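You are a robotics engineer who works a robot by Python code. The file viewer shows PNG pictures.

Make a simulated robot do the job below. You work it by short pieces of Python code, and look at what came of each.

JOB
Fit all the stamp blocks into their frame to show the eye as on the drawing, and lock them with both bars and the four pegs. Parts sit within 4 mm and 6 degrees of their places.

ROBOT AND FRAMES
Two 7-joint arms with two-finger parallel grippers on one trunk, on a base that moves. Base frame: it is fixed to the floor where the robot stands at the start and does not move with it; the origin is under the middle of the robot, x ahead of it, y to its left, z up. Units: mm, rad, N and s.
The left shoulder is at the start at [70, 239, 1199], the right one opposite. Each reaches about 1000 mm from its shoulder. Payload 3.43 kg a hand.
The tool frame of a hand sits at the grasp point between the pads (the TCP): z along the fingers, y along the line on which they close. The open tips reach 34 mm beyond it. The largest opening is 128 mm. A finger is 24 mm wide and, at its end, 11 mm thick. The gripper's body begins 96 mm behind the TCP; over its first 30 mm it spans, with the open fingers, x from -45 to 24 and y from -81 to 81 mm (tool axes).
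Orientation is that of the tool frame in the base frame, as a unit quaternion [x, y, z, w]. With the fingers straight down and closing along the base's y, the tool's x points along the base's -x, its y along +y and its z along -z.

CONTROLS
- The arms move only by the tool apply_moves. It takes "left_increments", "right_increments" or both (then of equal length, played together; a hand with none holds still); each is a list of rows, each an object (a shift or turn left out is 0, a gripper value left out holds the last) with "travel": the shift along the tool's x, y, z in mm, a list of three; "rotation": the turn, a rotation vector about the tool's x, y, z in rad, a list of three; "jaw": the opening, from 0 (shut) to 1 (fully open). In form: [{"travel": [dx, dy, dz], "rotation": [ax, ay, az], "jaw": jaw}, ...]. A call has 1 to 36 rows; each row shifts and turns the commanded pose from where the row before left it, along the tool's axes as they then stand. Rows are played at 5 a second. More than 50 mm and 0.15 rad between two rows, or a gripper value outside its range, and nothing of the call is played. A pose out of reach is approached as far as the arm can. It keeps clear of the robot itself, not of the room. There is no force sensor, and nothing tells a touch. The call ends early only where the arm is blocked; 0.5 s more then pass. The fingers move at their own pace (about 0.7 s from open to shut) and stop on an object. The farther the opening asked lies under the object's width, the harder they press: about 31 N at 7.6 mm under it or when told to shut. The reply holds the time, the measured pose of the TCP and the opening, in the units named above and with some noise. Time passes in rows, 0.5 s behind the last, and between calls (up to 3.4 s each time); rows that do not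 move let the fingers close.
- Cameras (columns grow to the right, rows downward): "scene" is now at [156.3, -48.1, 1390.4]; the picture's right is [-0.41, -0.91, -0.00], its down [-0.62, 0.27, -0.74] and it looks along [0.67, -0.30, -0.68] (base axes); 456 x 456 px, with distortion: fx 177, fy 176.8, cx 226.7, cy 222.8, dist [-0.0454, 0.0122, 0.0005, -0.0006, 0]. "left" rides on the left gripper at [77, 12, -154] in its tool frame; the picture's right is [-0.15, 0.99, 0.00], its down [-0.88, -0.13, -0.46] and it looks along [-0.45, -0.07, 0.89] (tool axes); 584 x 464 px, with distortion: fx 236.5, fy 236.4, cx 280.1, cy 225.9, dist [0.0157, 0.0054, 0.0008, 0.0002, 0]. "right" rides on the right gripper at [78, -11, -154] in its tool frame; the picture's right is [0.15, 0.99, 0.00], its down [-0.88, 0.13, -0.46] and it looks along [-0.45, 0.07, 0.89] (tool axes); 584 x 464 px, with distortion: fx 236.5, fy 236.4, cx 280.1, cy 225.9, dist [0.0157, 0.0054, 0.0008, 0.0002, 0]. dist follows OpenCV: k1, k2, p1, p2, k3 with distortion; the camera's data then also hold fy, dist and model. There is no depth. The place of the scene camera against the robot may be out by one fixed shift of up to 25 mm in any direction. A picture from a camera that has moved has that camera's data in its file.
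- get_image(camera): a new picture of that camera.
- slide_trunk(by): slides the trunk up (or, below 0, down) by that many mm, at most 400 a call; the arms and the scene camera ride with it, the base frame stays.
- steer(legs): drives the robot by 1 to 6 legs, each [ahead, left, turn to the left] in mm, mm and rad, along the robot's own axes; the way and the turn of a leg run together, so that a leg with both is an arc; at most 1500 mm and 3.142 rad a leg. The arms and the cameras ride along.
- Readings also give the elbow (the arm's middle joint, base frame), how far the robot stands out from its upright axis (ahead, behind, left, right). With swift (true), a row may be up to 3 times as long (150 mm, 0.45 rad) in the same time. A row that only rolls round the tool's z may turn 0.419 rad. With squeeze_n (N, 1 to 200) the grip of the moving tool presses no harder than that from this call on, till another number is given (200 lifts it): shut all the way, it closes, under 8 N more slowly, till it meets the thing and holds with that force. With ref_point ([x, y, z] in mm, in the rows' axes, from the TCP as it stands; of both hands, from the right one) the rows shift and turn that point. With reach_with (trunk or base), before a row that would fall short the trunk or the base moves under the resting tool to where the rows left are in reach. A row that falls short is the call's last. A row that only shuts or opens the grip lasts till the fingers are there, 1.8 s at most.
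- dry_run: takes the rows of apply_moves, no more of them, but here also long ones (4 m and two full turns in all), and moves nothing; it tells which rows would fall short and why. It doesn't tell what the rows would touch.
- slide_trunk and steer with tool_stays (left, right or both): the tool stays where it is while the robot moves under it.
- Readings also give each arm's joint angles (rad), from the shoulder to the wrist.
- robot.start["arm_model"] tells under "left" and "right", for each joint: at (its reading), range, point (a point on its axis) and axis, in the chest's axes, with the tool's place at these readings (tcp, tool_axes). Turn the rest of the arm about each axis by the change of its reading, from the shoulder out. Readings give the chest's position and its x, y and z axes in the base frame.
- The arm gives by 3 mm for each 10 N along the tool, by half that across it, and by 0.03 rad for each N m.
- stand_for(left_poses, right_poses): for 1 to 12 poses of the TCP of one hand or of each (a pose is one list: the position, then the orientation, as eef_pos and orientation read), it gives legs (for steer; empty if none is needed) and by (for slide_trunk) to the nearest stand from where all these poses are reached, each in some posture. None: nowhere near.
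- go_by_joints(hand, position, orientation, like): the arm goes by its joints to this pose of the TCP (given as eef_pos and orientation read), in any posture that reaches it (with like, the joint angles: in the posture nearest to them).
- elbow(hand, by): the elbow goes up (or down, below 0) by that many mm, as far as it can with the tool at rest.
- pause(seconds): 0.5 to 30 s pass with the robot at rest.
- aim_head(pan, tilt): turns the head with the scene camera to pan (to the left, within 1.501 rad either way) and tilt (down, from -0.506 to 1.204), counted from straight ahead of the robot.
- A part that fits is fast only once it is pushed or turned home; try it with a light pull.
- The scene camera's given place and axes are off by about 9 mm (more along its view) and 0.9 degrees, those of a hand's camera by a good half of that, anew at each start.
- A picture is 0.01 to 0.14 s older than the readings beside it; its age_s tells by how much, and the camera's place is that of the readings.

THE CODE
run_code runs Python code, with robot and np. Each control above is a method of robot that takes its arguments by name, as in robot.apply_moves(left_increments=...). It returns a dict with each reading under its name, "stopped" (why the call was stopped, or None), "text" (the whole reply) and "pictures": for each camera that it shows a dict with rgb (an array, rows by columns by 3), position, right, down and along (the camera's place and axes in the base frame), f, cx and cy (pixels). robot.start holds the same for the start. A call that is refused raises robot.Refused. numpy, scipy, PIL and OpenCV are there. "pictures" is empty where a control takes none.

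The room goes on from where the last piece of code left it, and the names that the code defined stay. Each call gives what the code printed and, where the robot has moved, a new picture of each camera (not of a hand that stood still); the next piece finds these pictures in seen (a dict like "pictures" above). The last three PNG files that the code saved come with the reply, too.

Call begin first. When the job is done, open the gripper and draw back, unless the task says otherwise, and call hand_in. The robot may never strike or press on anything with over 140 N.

Request:
begin()

```text
The code runs in /workdir/runs/start0.
time: 0.0
left_eef_pos: [519.9, -42.7, 1064.0]
left_orientation: [-0.001, 1.0, 0.001, 0.0]
left_gripper_width: 128.2
left_joint angles: [1.637, 0.195, -1.372, 1.784, -1.463, 1.763, -1.538]
left_elbow: [495.5, 292.7, 1230.9]
right_eef_pos: [351.6, -491.1, 1125.2]
right_orientation: [0.0, 1.0, 0.0, -0.002]
right_gripper_width: 127.7
right_joint angles: [0.874, 1.55, -0.328, 2.218, -1.232, 2.007, -2.407]
right_elbow: [103.5, -670.6, 1212.3]
trunk travel left (down, up): [-680.0, 260.0]
robot x, y, heading: [-0.2, 0.5, 0.001]
stands out: [585.0, 299.0, 351.0, 744.0]
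chest position: [3.4, -2.4, 1199.7]
chest axes: [[1.0, 0.0, -0.0032], [0.0, 1.0, 0.002], [0.0032, -0.002, 1.0]]
head pan, tilt: [-0.419, 0.737]
at 0 s; pictures: scene, right, left
```

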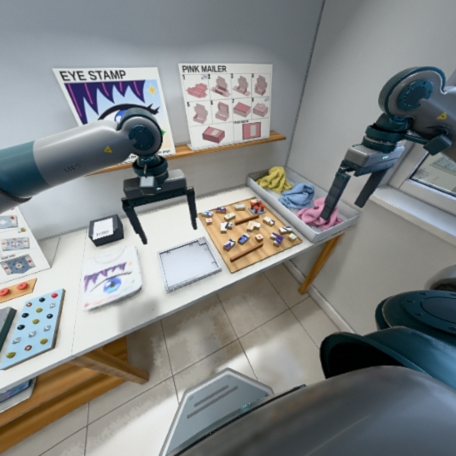

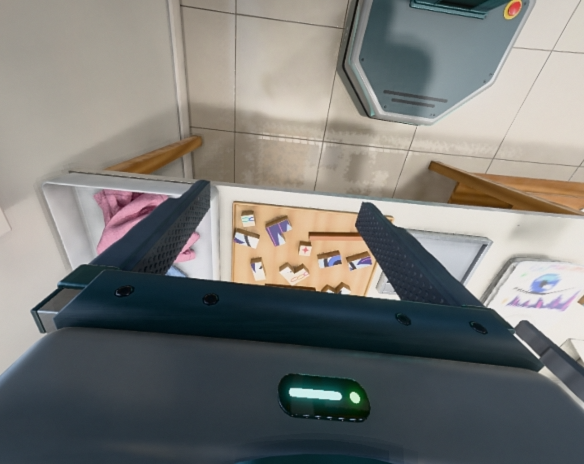

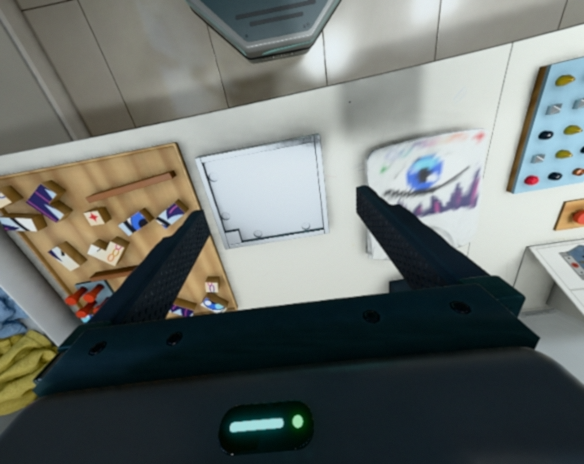

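```python
import cv2, time
from PIL import Image
print(robot.start.keys())
for k,v in robot.start['pictures'].items():
    print(k,{a:(b if a!='rgb' else b.shape) for a,b in v.items()})
print(robot.start['arm_model'])
def save(name,img,s=2):
    im=Image.fromarray(img)
    im=im.resize((int(im.width*s),int(im.height*s)),Image.LANCZOS); im.save(name)
save('a.png',robot.start['pictures']['scene']['rgb'],3)
save('b.png',robot.start['pictures']['left']['rgb'],2.5)
```

```text
dict_keys(['stopped', 'text', 'time', 'left_eef_pos', 'left_orientation', 'left_gripper_width', 'left_joint angles', 'left_elbow', 'right_eef_pos', 'right_orientation', 'right_gripper_width', 'right_joint angles', 'right_elbow', 'trunk travel left (down, up)', 'robot x, y, heading', 'stands out', 'chest position', 'chest axes', 'head pan, tilt', 'pictures', 'arm_model'])
scene {'position': array([ 156.3,  -48.1, 1390.4]), 'right': array([-4.060e-01, -9.139e-01, -5.000e-04]), 'down': array([-0.6169,  0.2744, -0.7377]), 'along': array([ 0.6743, -0.2991, -0.6752]), 'f': 177.0, 'cx': 226.7, 'cy': 222.8, 'fy': 176.8, 'dist': array([-0.0454,  0.0122,  0.0005, -0.0006,  0.    ]), 'model': 'radial', 'age_s': 0.125, 'rgb': (456, 456, 3)}
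right {'position': array([ 274.8, -503.5, 1278.4]), 'right': array([-1.454e-01,  9.894e-01,  7.000e-04]), 'down': array([0.8814, 0.1292, 0.4544]), 'along': array([ 0.4495,  0.0666, -0.8908]), 'f': 236.5, 'cx': 280.1, 'cy': 225.9, 'fy': 236.4, 'dist': array([0.0157, 0.0054, 0.0008, 0.0002, 0.    ]), 'model': 'radial', 'age_s': 0.102, 'rgb': (464, 584, 3)}
left {'position': array([ 443.5,  -29.9, 1218.7]), 'right': array([0.1454, 0.9894, 0.001 ]), 'down': array([ 0.8809, -0.1299,  0.4552]), 'along': array([ 0.4505, -0.0653, -0.8905]), 'f': 236.5, 'cx': 280.1, 'cy': 225.9, 'fy': 236.4, 'dist': array([0.0157, 0.0054, 0.0008, 0.0002, 0.    ]), 'model': 'radial', 'age_s': 0.109, 'rgb': (464, 584, 3)}
{'left': {'at': [1.63799, 0.19635, -1.372, 1.78285, -1.46276, 1.76261, -1.53851], 'range': [[-1.15192, 2.96706], [-0.40143, 2.56563], [-2.56563, 2.56563], [0.03491, 2.51327], [-2.86234, 2.86234], [-2.00713, 2.00713], [-3.00197, 3.00197]], 'point': [[66.1, 165.7, 0.2], [66.1, 241.9, 0.1], [191.9, 266.9, 8.9], [491.0, 294.1, 36.4], [519.9, 188.1, 60.9], [512.3, -36.3, 105.1], [512.6, -36.5, 50.1]], 'axis': [[0.0, -1.0, 0.002], [-0.0703, 0.002, 0.9975], [-0.9784, -0.1951, -0.0686], [0.1074, -0.1957, -0.9748], [0.0331, 0.9806, -0.1932], [0.9995, -0.0325, 0.006], [-0.0059, 0.0029, 1.0]], 'slides': [False, False, False, False, False, False, False], 'tcp': [513.7, -37.0, -130.9], 'tool_axes': [[-1.0, 0.0002, -0.0059], [0.0002, 1.0, -0.0029], [0.0059, -0.0029, -1.0]]}, 'right': {'at': [0.87528, 1.55055, -0.32777, 2.21796, -1.23168, 2.00643, -2.40698], 'range': [[-1.15192, 2.96706], [-0.40143, 2.56563], [-2.56563, 2.56563], [0.03491, 2.51327], [-2.86234, 2.86234], [-2.00713, 2.00713], [-3.00197, 3.00197]], 'point': [[66.1, -160.9, 0.9], [66.1, -237.0, 1.1], [68.1, -365.5, -0.3], [100.6, -665.1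, 13.5], [190.0, -625.4, 69.2], [343.4, -486.0, 166.2], [343.7, -486.2, 111.2]], 'axis': [[0.0, -1.0, 0.002], [-0.6383, -0.0016, -0.7698], [0.0155, -0.9998, -0.0109], [-0.5231, -0.0174, 0.8521], [0.6705, 0.6089, 0.424], [-0.6702, 0.7421, -0.0059], [0.0055, -0.0029, -1.0]], 'slides': [False, False, False, False, False, False, False], 'tcp': [344.7, -486.7, -69.8], 'tool_axes': [[-1.0, 0.0, -0.0055], [0.0, 1.0, -0.0029], [0.0055, -0.0029, -1.0]]}}
at 0 s; pictures: a.png, b.png
```

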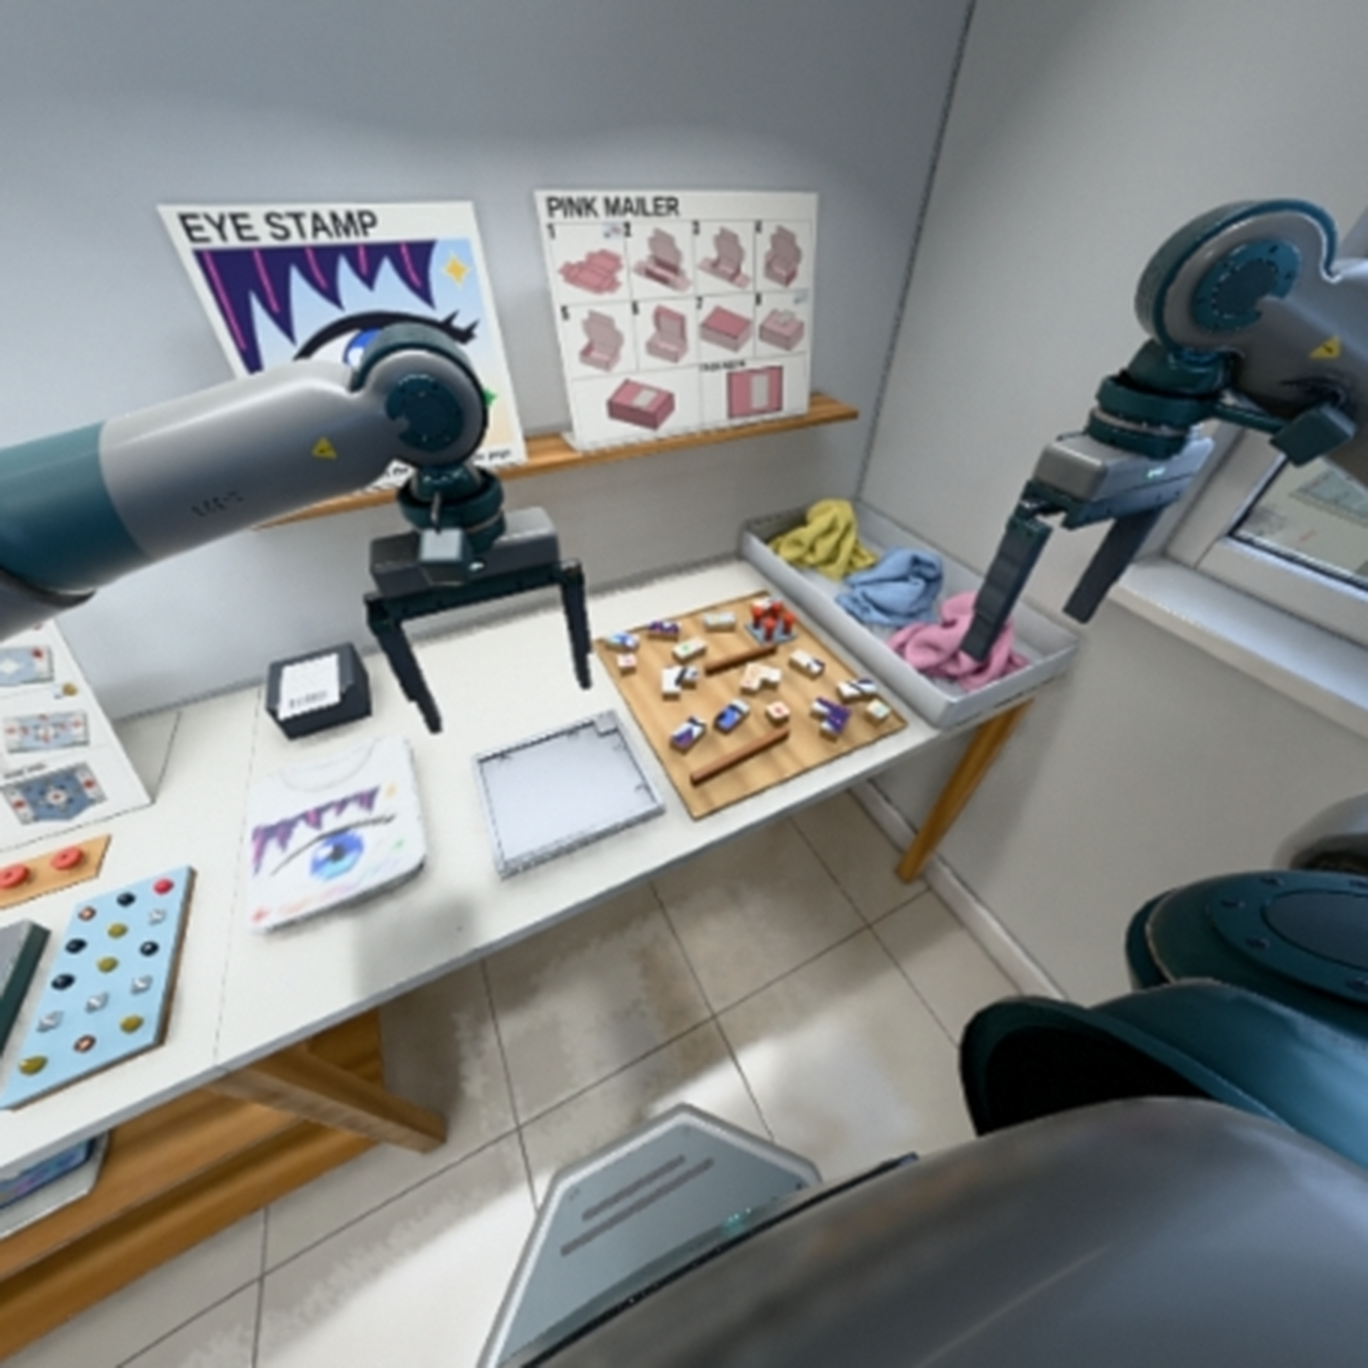

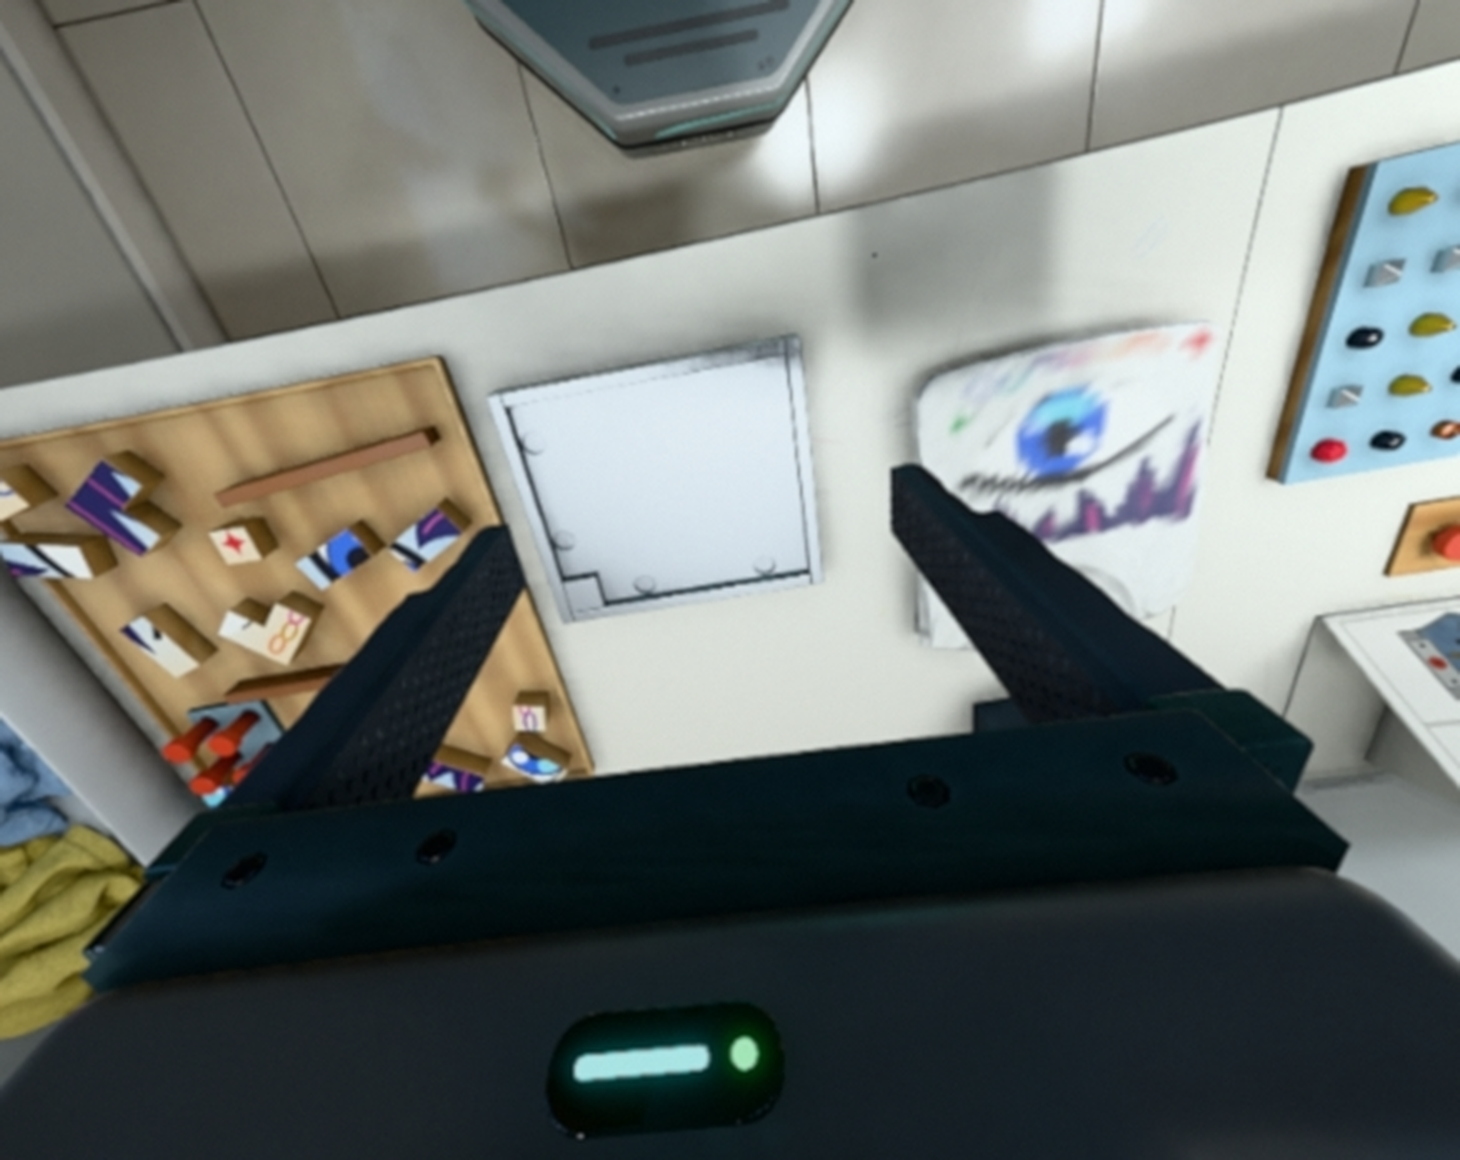

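```python
from scipy.spatial.transform import Rotation as Rot
import pickle, os
np.set_printoptions(precision=3,suppress=True,linewidth=160)
def Kmat(p): return np.array([[p['f'],0,p['cx']],[0,p.get('fy',p['f']),p['cy']],[0,0,1.]])
def Rc(p): return np.array([p['right'],p['down'],p['along']]).T
def ray(p,uv):
    uv=np.array(uv,float).reshape(-1,1,2)
    n=cv2.undistortPointsIter(uv,Kmat(p),np.array(p['dist'],float),None,None,(cv2.TERM_CRITERIA_COUNT|cv2.TERM_CRITERIA_EPS,50,1e-9)).reshape(-1,2)
    d=np.c_[n,np.ones(len(n))]@Rc(p).T
    return d/np.linalg.norm(d,axis=1)[:,None]
def onz(p,uv,z):
    d=ray(p,uv); o=np.array(p['position'])
    r=o+d*((z-o[2])/d[:,2])[:,None]
    return r[0] if np.ndim(uv)==1 else r
def proj(p,X):
    X=np.array(X,float); one=X.ndim==1; X=X.reshape(-1,3)
    c=(X-p['position'])@Rc(p)
    x=c[:,0]/c[:,2]; y=c[:,1]/c[:,2]
    k1,k2,p1,p2,k3=p['dist']; r2=x*x+y*y
    f=1+k1*r2+k2*r2**2+k3*r2**3
    u=(x*f+2*p1*x*y+p2*(r2+2*x*x))*p['f']+p['cx']; v=(y*f+p1*(r2+2*y*y)+2*p2*x*y)*p['fy']+p['cy']
    u[c[:,2]<=1]=-1e4
    r=np.c_[u,v]
    return r[0] if one else r
def tri(obs):
    A=np.zeros((3,3));b=np.zeros(3)
    for p,uv in obs:
        d=ray(p,uv)[0];M=np.eye(3)-np.outer(d,d);A+=M;b+=M@p['position']
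    X=np.linalg.solve(A,b)
    return X,[np.round(proj(p,X)-uv,1) for p,uv in obs]
S=robot.start['pictures']
print(tri([(S['scene'],np.array([695,818])/3),(S['left'],np.array([441,357])/2.5),(S['right'],(392,217))]))
print(tri([(S['scene'],np.array([662,807])/3),(S['left'],np.array([489,396])/2.5)]))
print(tri([(S['scene'],np.array([502,875])/3),(S['left'],np.array([797,337])/2.5),(S['right'],(492,239))]))
print(tri([(S['scene'],np.array([472,753])/3),(S['left'],np.array([822,580])/2.5)]))
print(tri([(S['scene'],np.array([614,710])/3),(S['left'],np.array([567,621])/2.5)]))
print(tri([(S['scene'],np.array([777,711])/3),(S['left'],np.array([234,543])/2.5),(S['right'],(304,250))]))
```

```text
(array([ 474.713, -215.092,  790.344]), [array([1.2, 2.8]), array([-0.7, -0.4]), array([-0.2,  5.3])])
(array([ 500.528, -176.779,  823.197]), [array([ 0.1, -0.1]), array([ 0.4, -0.2])])
(array([492.98 ,  25.431, 800.177]), [array([0.3, 3. ]), array([-1.4, -2.2]), array([-0.8,  5.7])])
(array([649.401,  24.02 , 858.749]), [array([-0.4,  0.1]), array([-0.8, -0. ])])
(array([ 680.553, -173.317,  820.421]), [array([-0.3,  0.4]), array([-0.9,  0.7])])
(array([ 579.257, -400.524,  809.914]), [array([1.7, 1.7]), array([ 1.7, -0.9]), array([0.3, 4.9])])
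at 0 s; pictures: none, as the robot has not moved
```

```python
ST={'r':robot.start}
def upd(r):
    if 'left_eef_pos' in r: ST['r']=r
    return r
def pose(h):
    r=ST['r']; return np.array(r[h+'_eef_pos'],float),Rot.from_quat(r[h+'_orientation'])
DOWN=Rot.from_quat([0,1,0,0])
def ori(yaw=0,pitch=0,roll=0):
    # yaw about base z (deg); pitch>0: fingers lean toward tool -x (away from the camera side)
    return Rot.from_euler('z',yaw,degrees=True)*DOWN*Rot.from_euler('y',-pitch,degrees=True)*Rot.from_euler('x',roll,degrees=True)
def mkrows(p0,R0,p1,R1,step=40,astep=0.12,jaw=None,nmin=1):
    p0=np.array(p0,float);p1=np.array(p1,float)
    rv=(R0.inv()*R1).as_rotvec()
    n=max(nmin,int(np.ceil(np.linalg.norm(p1-p0)/step)),int(np.ceil(np.linalg.norm(rv)/astep)))
    rows=[];R=R0
    for i in range(n):
        row={'travel':[float(x) for x in R.inv().apply((p1-p0)/n)],'rotation':[float(x) for x in rv/n]}
        if jaw is not None: row['jaw']=float(jaw)
        rows.append(row);R=R*Rot.from_rotvec(rv/n)
    return rows
def play(h,rows,**kw):
    r=None
    for i in range(0,len(rows),36):
        r=upd(robot.apply_moves(**{h+'_increments':rows[i:i+36]},**kw))
        if r['stopped']: print('STOPPED',r['stopped']); break
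    return r
def goto(h,p,R=None,step=40,astep=0.12,jaw=None,verbose=True,**kw):
    p0,R0=pose(h)
    if R is None: R=R0
    r=play(h,mkrows(p0,R0,p,R,step,astep,jaw),**kw)
    p1,R1=pose(h)
    if verbose: print(h,'at',p1,'err',p1-np.array(p),'rot err',np.degrees((R1*R.inv()).as_rotvec()),'w',r[h+'_gripper_width'])
    return r
def dry(h,p,R):
    p0,R0=pose(h)
    r=robot.dry_run(**{h+'_increments':mkrows(p0,R0,p,R,step=60,astep=0.2)})
    return r['text']
print(dry('left',[450,300,1100],ori(0)))
r=goto('left',[450,300,1100],ori(0))
print(r['text'])
r=upd(robot.aim_head(pan=0.0,tilt=0.35))
print(r['pictures'].keys())
p=robot.get_image(camera='scene')['pictures']['scene']
save('a.png',p['rgb'],3)
```

```text
every row is in reach
left at [ 450.7  304.5 1102. ] err [0.7 4.5 2. ] rot err [0.115 0.    0.115] w 128.2
time: 3.4
left_eef_pos: [450.7, 304.5, 1102.0]
left_orientation: [-0.001, 1.0, 0.001, 0.0]
left_gripper_width: 128.2
left_joint angles: [1.689, 1.047, -1.278, 2.218, -1.278, 1.847, -1.922]
left_elbow: [308.7, 596.6, 1237.7]
right_eef_pos: [351.6, -489.2, 1124.6]
right_orientation: [0.0, 1.0, 0.0, -0.002]
right_gripper_width: 127.7
right_joint angles: [0.867, 1.552, -0.326, 2.215, -1.234, 2.004, -2.412]
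right_elbow: [105.1, -667.5, 1214.2]
left joints allow a turn about the tool's z of: [1.047, -5.061]
trunk travel left (down, up): [-680.0, 260.0]
robot x, y, heading: [-0.2, 0.5, 0.001]
stands out: [501.0, 299.0, 669.0, 742.0]
chest position: [2.7, -0.1, 1199.2]
chest axes: [[1.0, 0.0, -0.0025], [0.0, 1.0, 0.0005], [0.0025, -0.0005, 1.0]]
head pan, tilt: [-0.419, 0.737]
dict_keys([])
at 5 s; pictures: scene, left, a.png
```

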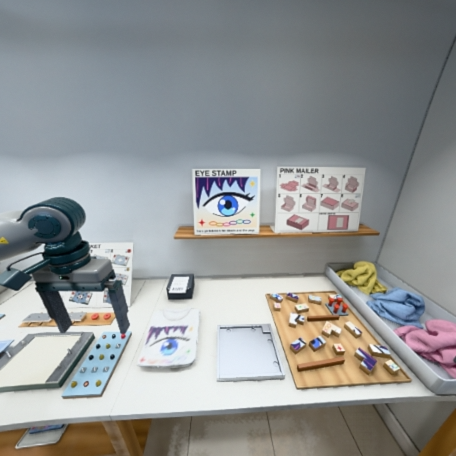

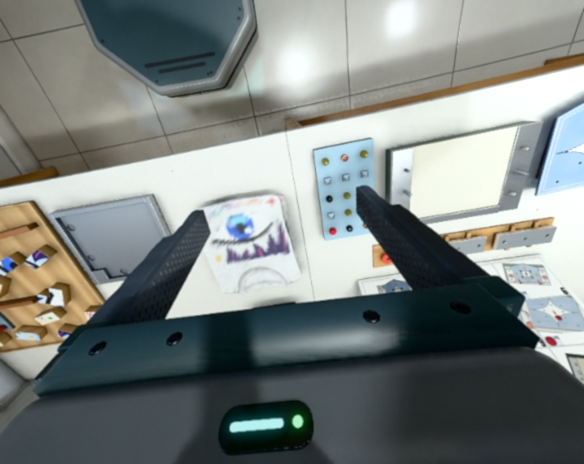

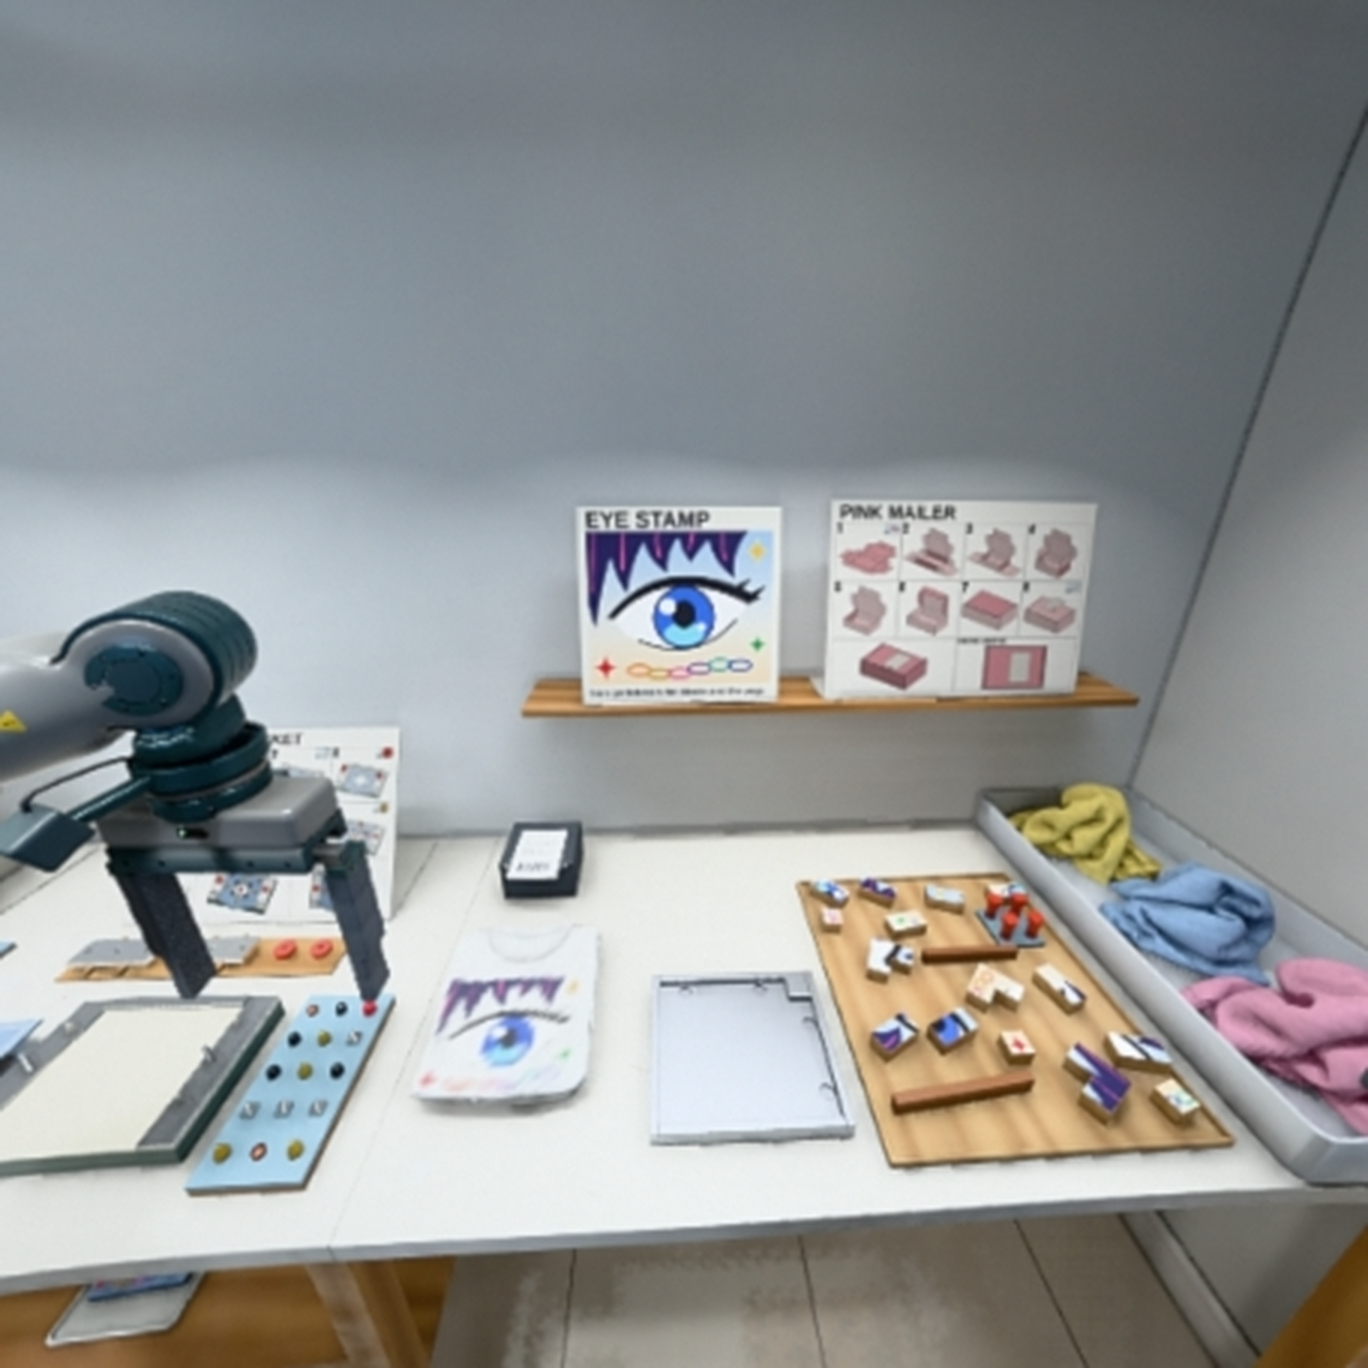

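```python
P1=p
print(tri([(S['scene'],np.array([158,205])/3),(P1,np.array([576,507])/3)]))
print(P1['position'],P1['along'])
for uv in [(500,838),(1000,815),(340,1245),(1300,1185)]:
    print(onz(P1,np.array(uv)/3,800))
for uv in [(576,507),(781,507),(583,703),(777,701),(523,714)]:
    d=ray(P1,np.array(uv)/3)[0]; print(P1['position']+d*(1000-P1['position'][0])/d[0])
for pit in (60,75,90):
    print(pit,dry('left',[740,-30,1170],ori(0,pit)))
print(ori(0,60).as_matrix())
```

```text
(array([1046.477,  161.225, 1389.055]), [array([-0.2,  0.3]), array([ 0.2, -0.2])])
[ 182.3   -0.9 1438. ] [ 0.938  0.    -0.347]
[993.723 335.305 800.   ]
[1058.707 -641.532  800.   ]
[429.271 301.256 800.   ]
[ 471.079 -598.639  800.   ]
[1000.     153.33  1391.042]
[1000.    -150.857 1390.942]
[1000.     162.734 1073.151]
[1000.    -164.019 1076.583]
[1000.     266.567 1052.61 ]
60 every row is in reach
75 every row is in reach
90 every row is in reach
[[-0.5    0.     0.866]
 [ 0.     1.     0.   ]
 [-0.866  0.    -0.5  ]]
at 5 s; pictures: scene
```

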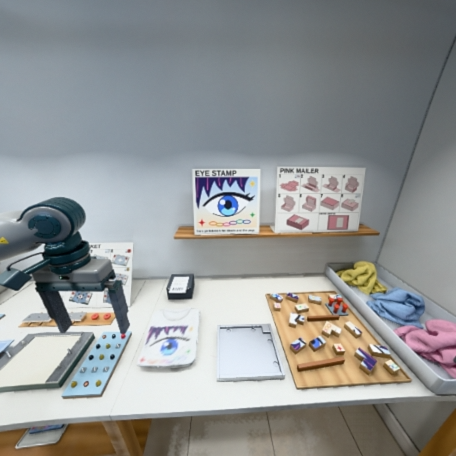

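```python
def img(cam): return robot.get_image(camera=cam)['pictures'][cam]
goto('left',[600,150,1200],ori(0,40))
goto('left',[820,0,1330],ori(0,80))
PP1=img('left')
save('a.png',PP1['rgb'][::-1,::-1].copy(),2.5)
```

```text
left at [ 597.5  147.8 1199.7] err [-2.5 -2.2 -0.3] rot err [ 0.108 -0.133  0.039] w 128.2
left at [ 821.1    2.1 1330. ] err [1.1 2.1 0. ] rot err [-0.088  0.389 -0.074] w 128.2
at 9 s; pictures: scene, left, a.png
```

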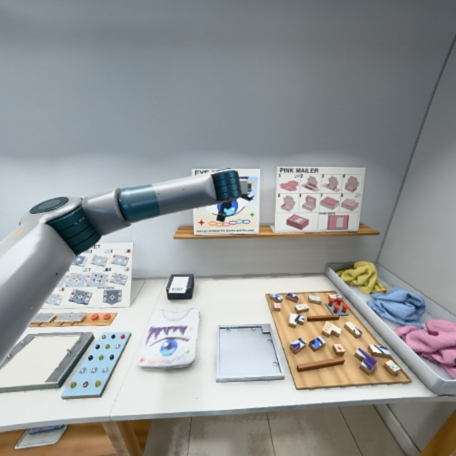

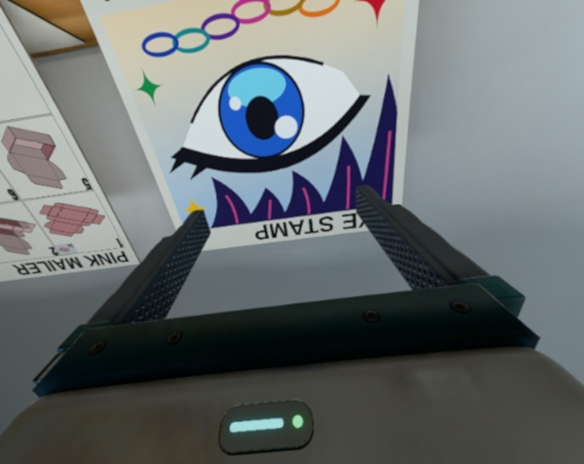

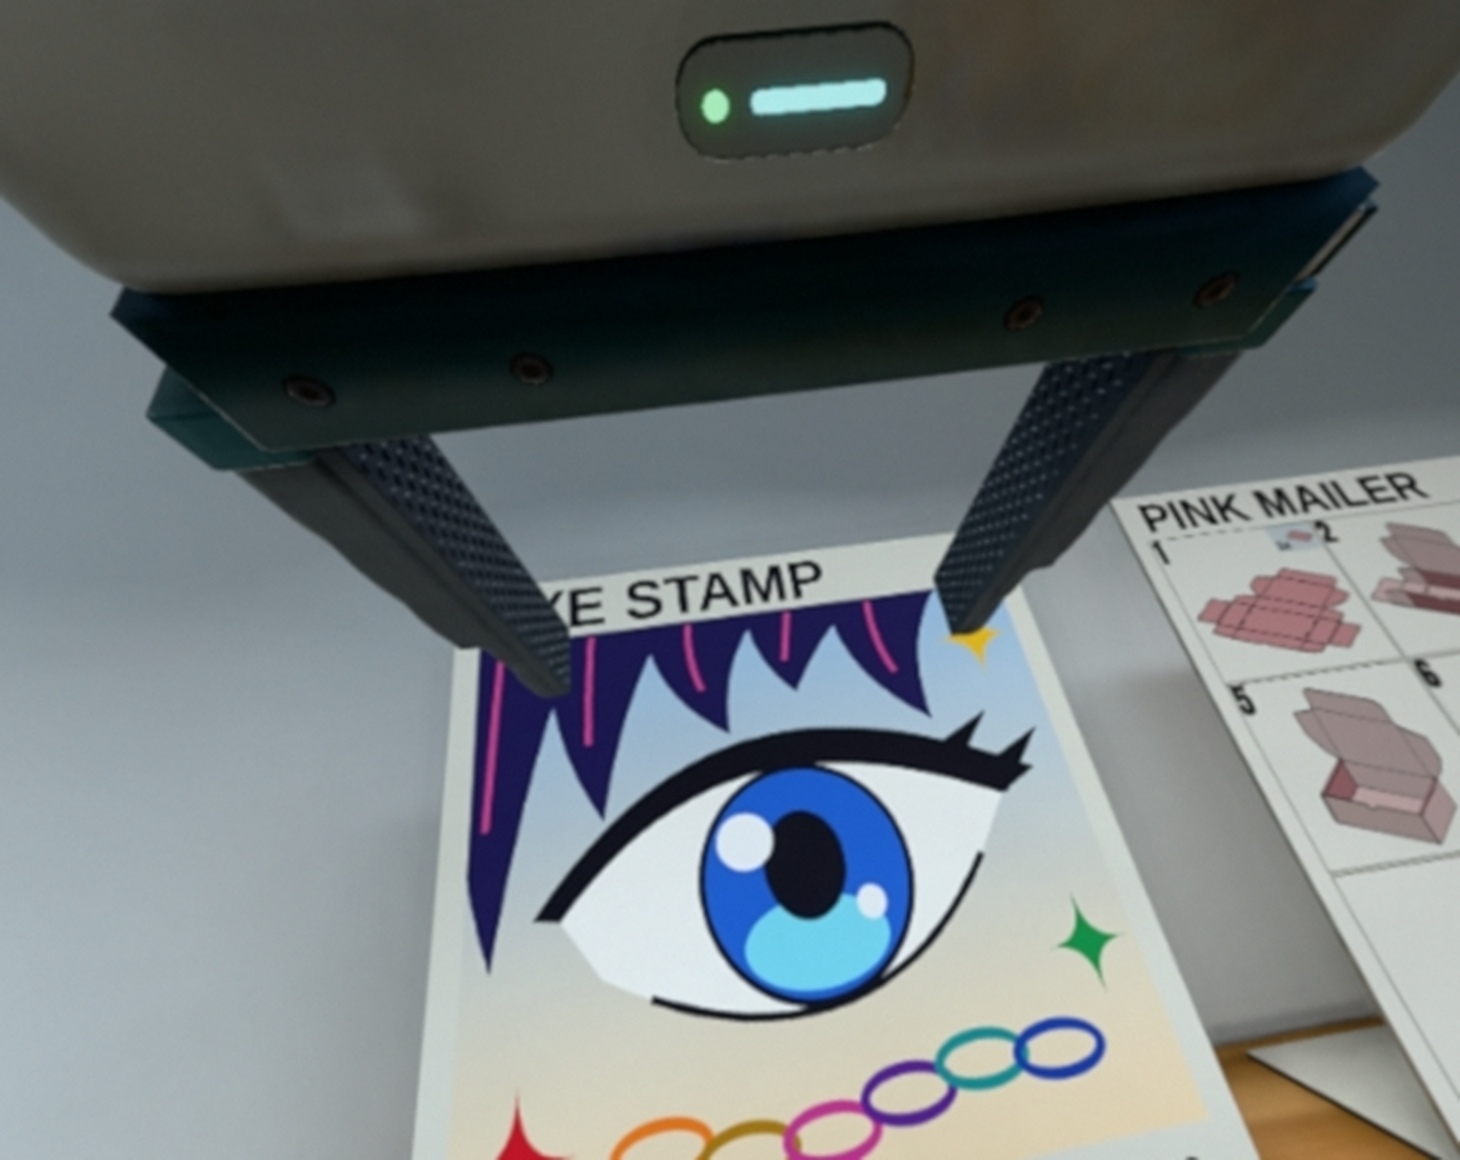

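```python
goto('left',[820,0,1270],ori(0,74))
PP2=img('left')
goto('left',[850,0,1160],ori(0,70))
PP3=img('left')
save('a.png',PP2['rgb'][::-1,::-1].copy()[150:],2.5)
save('b.png',PP3['rgb'][::-1,::-1].copy()[150:],2.5)
```

```text
left at [ 821.3   -3.5 1269.3] err [ 1.3 -3.5 -0.7] rot err [ 0.    -0.313  0.   ] w 128.2
left at [ 849.     1.1 1160.6] err [-1.   1.1  0.6] rot err [-0.197  0.204  0.282] w 128.2
at 11 s; pictures: scene, left, a.png, b.png
```

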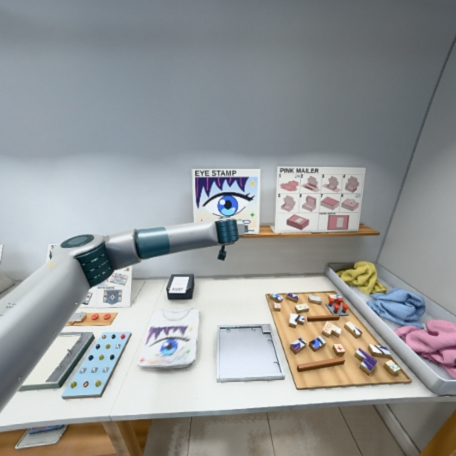

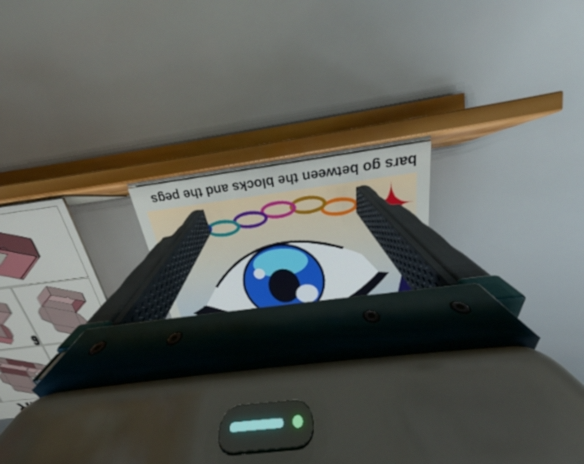

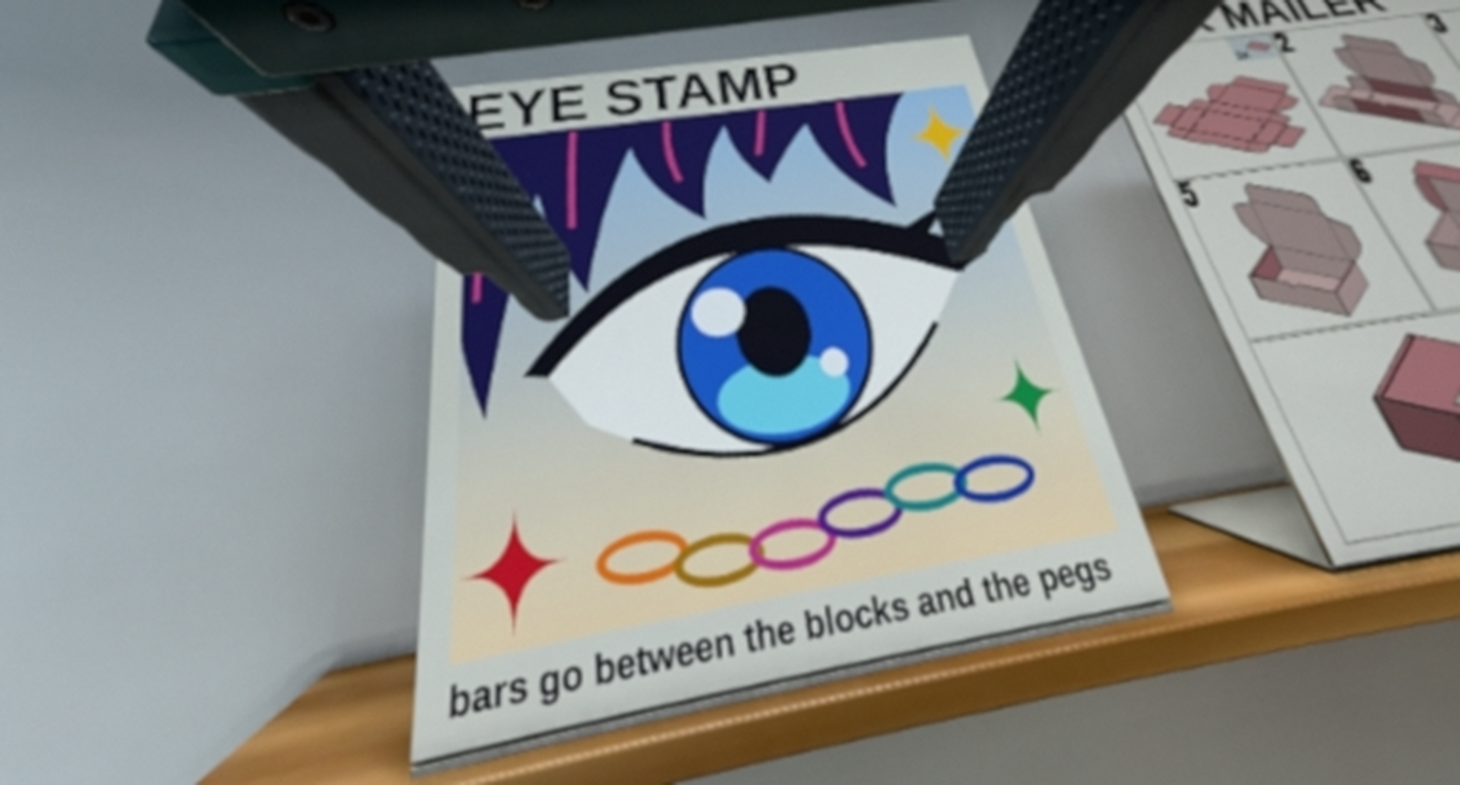

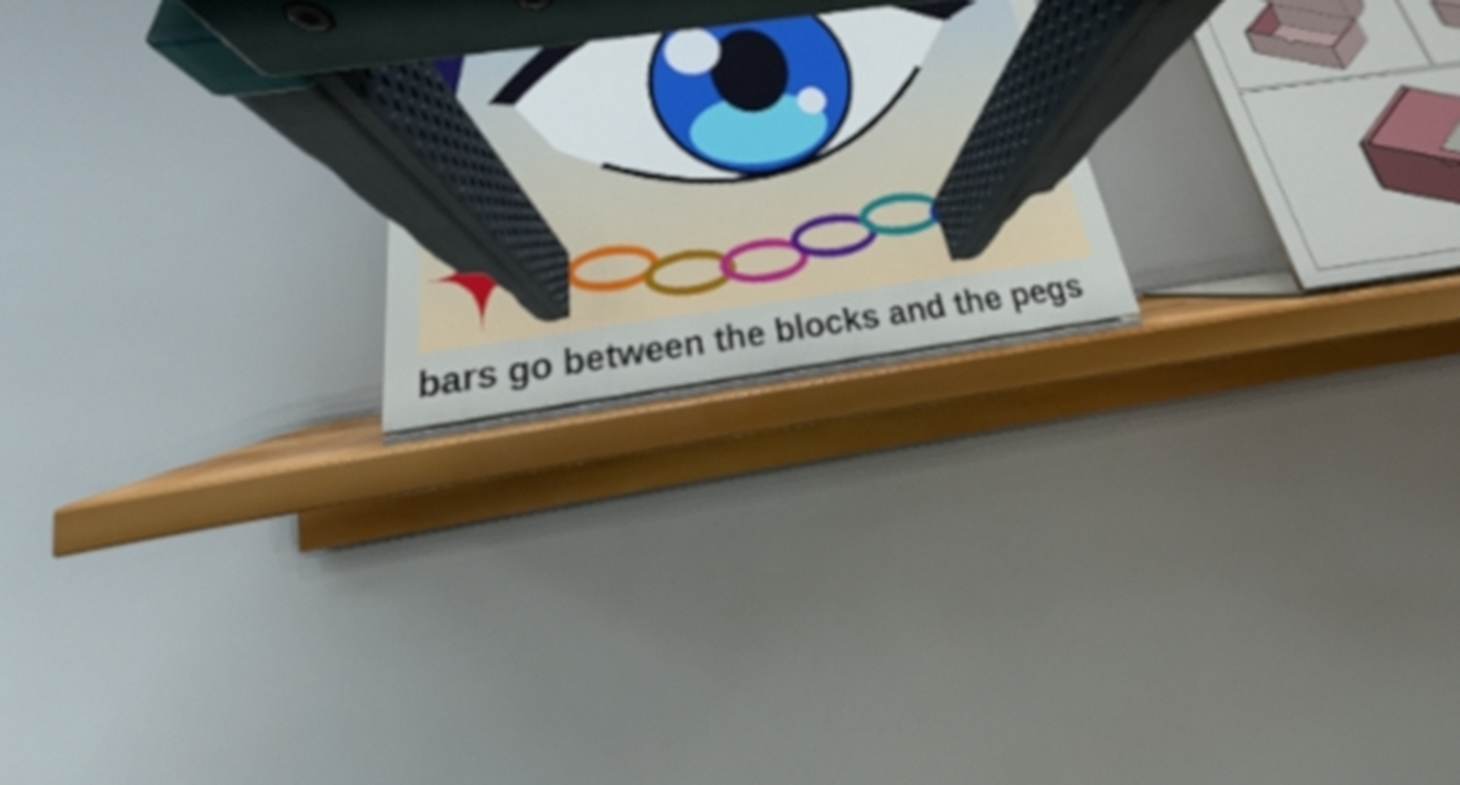

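```python
goto('left',[760,0,1300],ori(0,72))
PP4=img('left')
save('a.png',PP4['rgb'][::-1,::-1].copy()[150:],2.5)
goto('left',[600,-50,1100],ori(0,20))
goto('left',[600,-75,930],ori(0,0))
PF1=img('left')
save('b.png',PF1['rgb'][::-1,::-1].copy()[150:],2.5)
```

```text
left at [ 758.9   -0.2 1300.2] err [-1.1 -0.2  0.2] rot err [-0.185 -0.021 -0.135] w 128.2
left at [ 601.2  -47.6 1099. ] err [ 1.2  2.4 -1. ] rot err [ 0.08  -0.282 -0.452] w 128.2
left at [599.2 -74.7 930. ] err [-0.8  0.3  0. ] rot err [ 0.115  0.115 -0.115] w 128.2
at 17 s; pictures: scene, left, a.png, b.png
```

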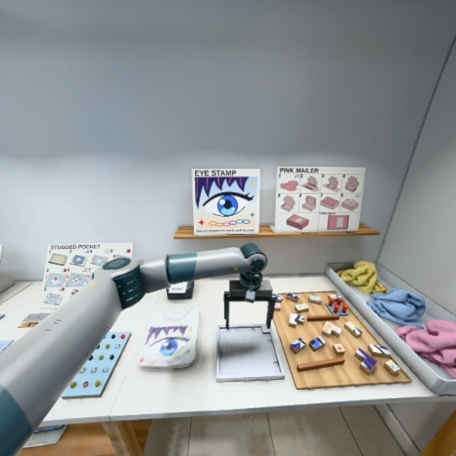

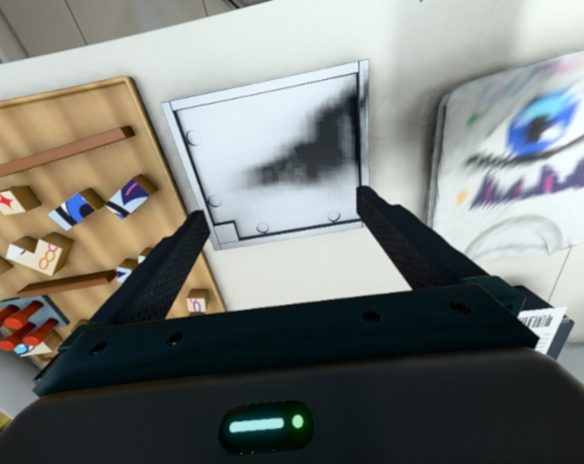

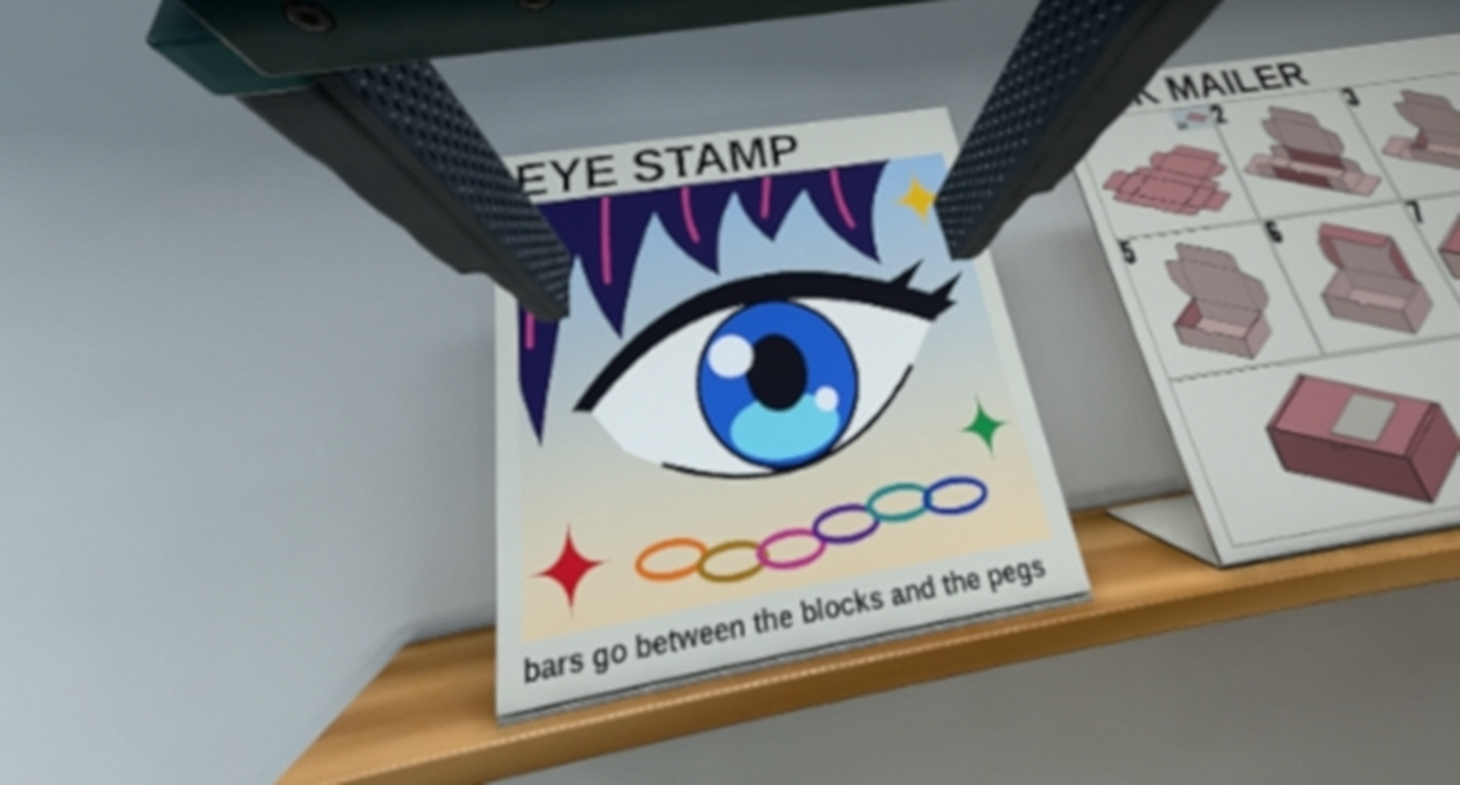

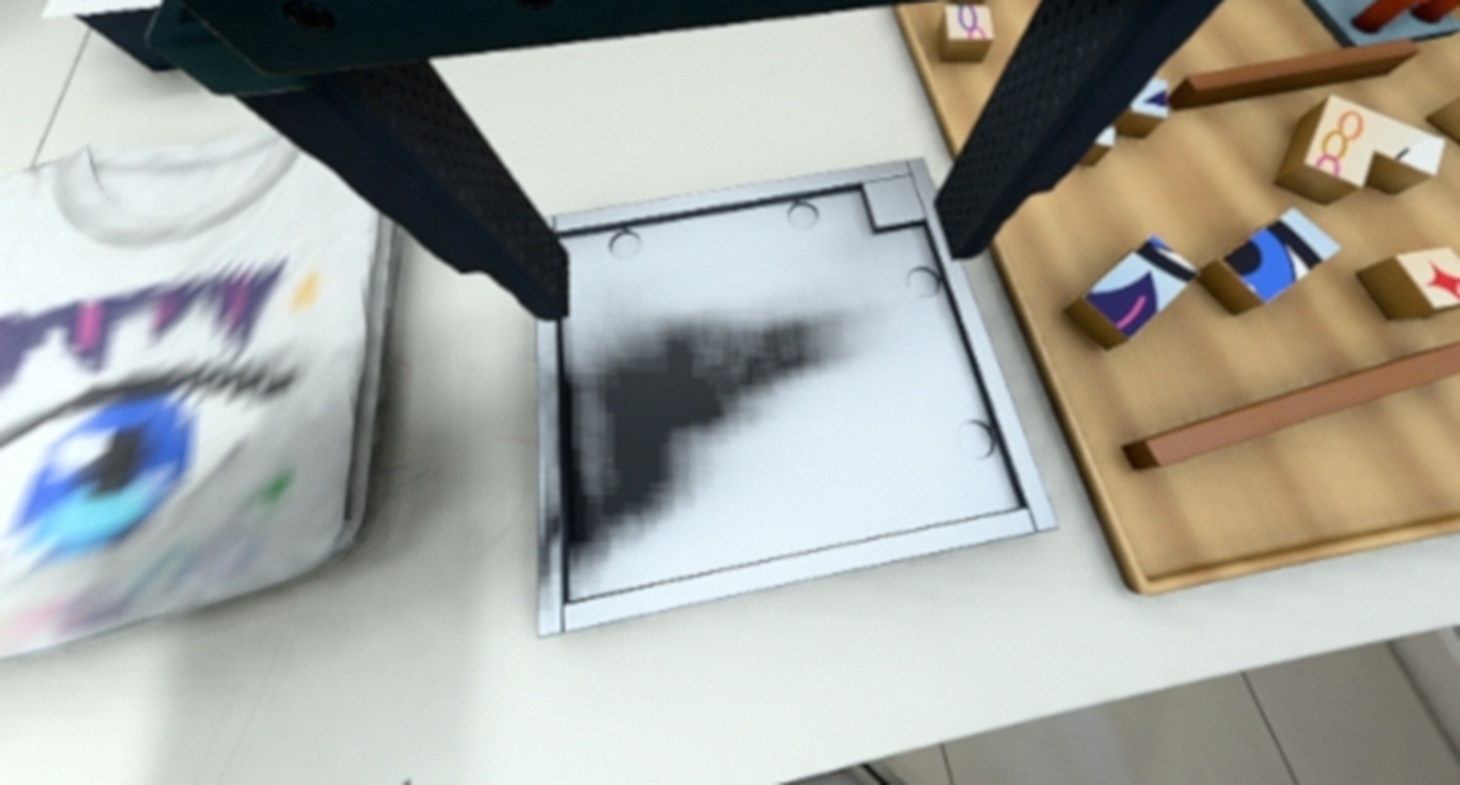

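```python
for i in range(4):
    r=robot.get_image(camera='left'); p=r['pictures']['left']
    print(r.get('left_eef_pos'),r.get('left_orientation'),p['position'],repr(p['right'].tolist()),p['along'].tolist(),p['age_s'])
print(r['text'])
for i in range(4):
    r=upd(robot.pause(seconds=0.5)); print(r['left_eef_pos'],r['left_orientation'],r['left_joint angles'],r['chest position'],r['left_gripper_width'])
```

```text
None None [ 522.6  -64.1 1084.7] [0.1476, 0.989, 0.0052] [0.4492, -0.0623, -0.8912] 0.095
None None [ 522.6  -64.1 1084.7] [0.1476, 0.989, 0.0052] [0.4492, -0.0623, -0.8912] 0.095
None None [ 522.6  -64.1 1084.7] [0.1476, 0.989, 0.0052] [0.4492, -0.0623, -0.8912] 0.095
None None [ 522.6  -64.1 1084.7] [0.1476, 0.989, 0.0052] [0.4492, -0.0623, -0.8912] 0.095
taken
[599.4, -74.8, 930.1] [0.001, 1.0, 0.002, -0.001] [1.48, 0.101, -1.524, 1.475, -1.665, 1.602, -1.772] [3.8, -4.0, 1199.1] 128.2
[599.5, -74.8, 930.2] [0.001, 1.0, 0.002, -0.001] [1.48, 0.101, -1.524, 1.475, -1.665, 1.602, -1.772] [3.8, -4.0, 1199.1] 128.2
[599.5, -74.8, 930.2] [0.001, 1.0, 0.002, -0.001] [1.48, 0.101, -1.524, 1.475, -1.665, 1.602, -1.772] [3.8, -4.0, 1199.1] 128.2
[599.5, -74.8, 930.2] [0.001, 1.0, 0.002, -0.001] [1.48, 0.101, -1.524, 1.475, -1.665, 1.602, -1.772] [3.8, -4.0, 1199.1] 128.2
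at 19 s; pictures: scene
```

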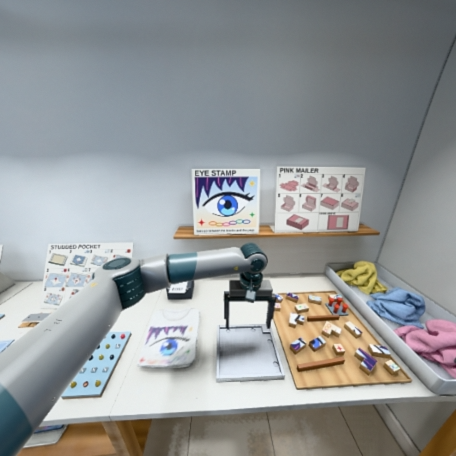

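```python
VIEWS=[]
def snap(h,wait=0.5,tag=''):
    if wait: upd(robot.pause(seconds=wait))
    p=dict(img(h)); p['h']=h; p['tag']=tag
    p['tp'],p['tR']=pose(h); p['w']=ST['r'][h+'_gripper_width']; p['q']=ST['r'][h+'_joint angles']
    p['pos0']=np.array(p['position']); p['R0']=Rc(p).copy(); p['i']=len(VIEWS)
    VIEWS.append(p); return p
def sheet(name,imgs,cols=2,s=1.0):
    h=max(i.shape[0] for i in imgs);w=max(i.shape[1] for i in imgs);rows=(len(imgs)+cols-1)//cols
    o=np.zeros((rows*h,cols*w,3),np.uint8)
    for k,i in enumerate(imgs): o[(k//cols)*h:(k//cols)*h+i.shape[0],(k%cols)*w:(k%cols)*w+i.shape[1]]=i
    save(name,o,s)
def up(p,top=0): return p['rgb'][::-1,::-1][top:].copy()
snap('left')
for pos,R in [([600,-75,885],ori(0,0)),([590,-80,900],ori(-45,0)),([590,-80,900],ori(-90,0)),([590,-120,900],ori(-90,25)),([590,-250,960],ori(-70,10)),([600,-80,920],ori(30,-15))]:
    t=dry('left',pos,R)
    if 'every row' not in t: print(pos,t); continue
    goto('left',pos,R); snap('left')
sheet('a.png',[up(p,140) for p in VIEWS[1:]],2,1.4)
```

```text
left at [600.1 -75.5 884.9] err [ 0.1 -0.5 -0.1] rot err [0.    0.115 0.344] w 128.2
left at [590.4 -79.1 899.1] err [ 0.4  0.9 -0.9] rot err [ 0.     0.    -0.284] w 128.2
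[590, -80, 900] left hand would fall short: row 3, 4 (row 3: joint 7 at its end (1 is at the shoulder); short by 1.0 mm and 0.105 rad; another posture of the arm reaches the last pose; with reach_with the robot looks for a place from which the rows are in reach)
[590, -120, 900] left hand would fall short: row 4, 5 (row 4: joint 7 at its end (1 is at the shoulder); short by 6.0 mm and 0.14 rad; another posture of the arm reaches the last pose; with reach_with the robot looks for a place from which the rows are in reach)
left at [ 589.  -251.   958.5] err [-1.  -1.  -1.5] rot err [ 0.189  0.062 -0.059] w 128.2
left at [600.4 -79.3 922. ] err [0.4 0.7 2. ] rot err [-0.139 -0.052 -0.058] w 128.2
at 30 s; pictures: scene, left, a.png
```

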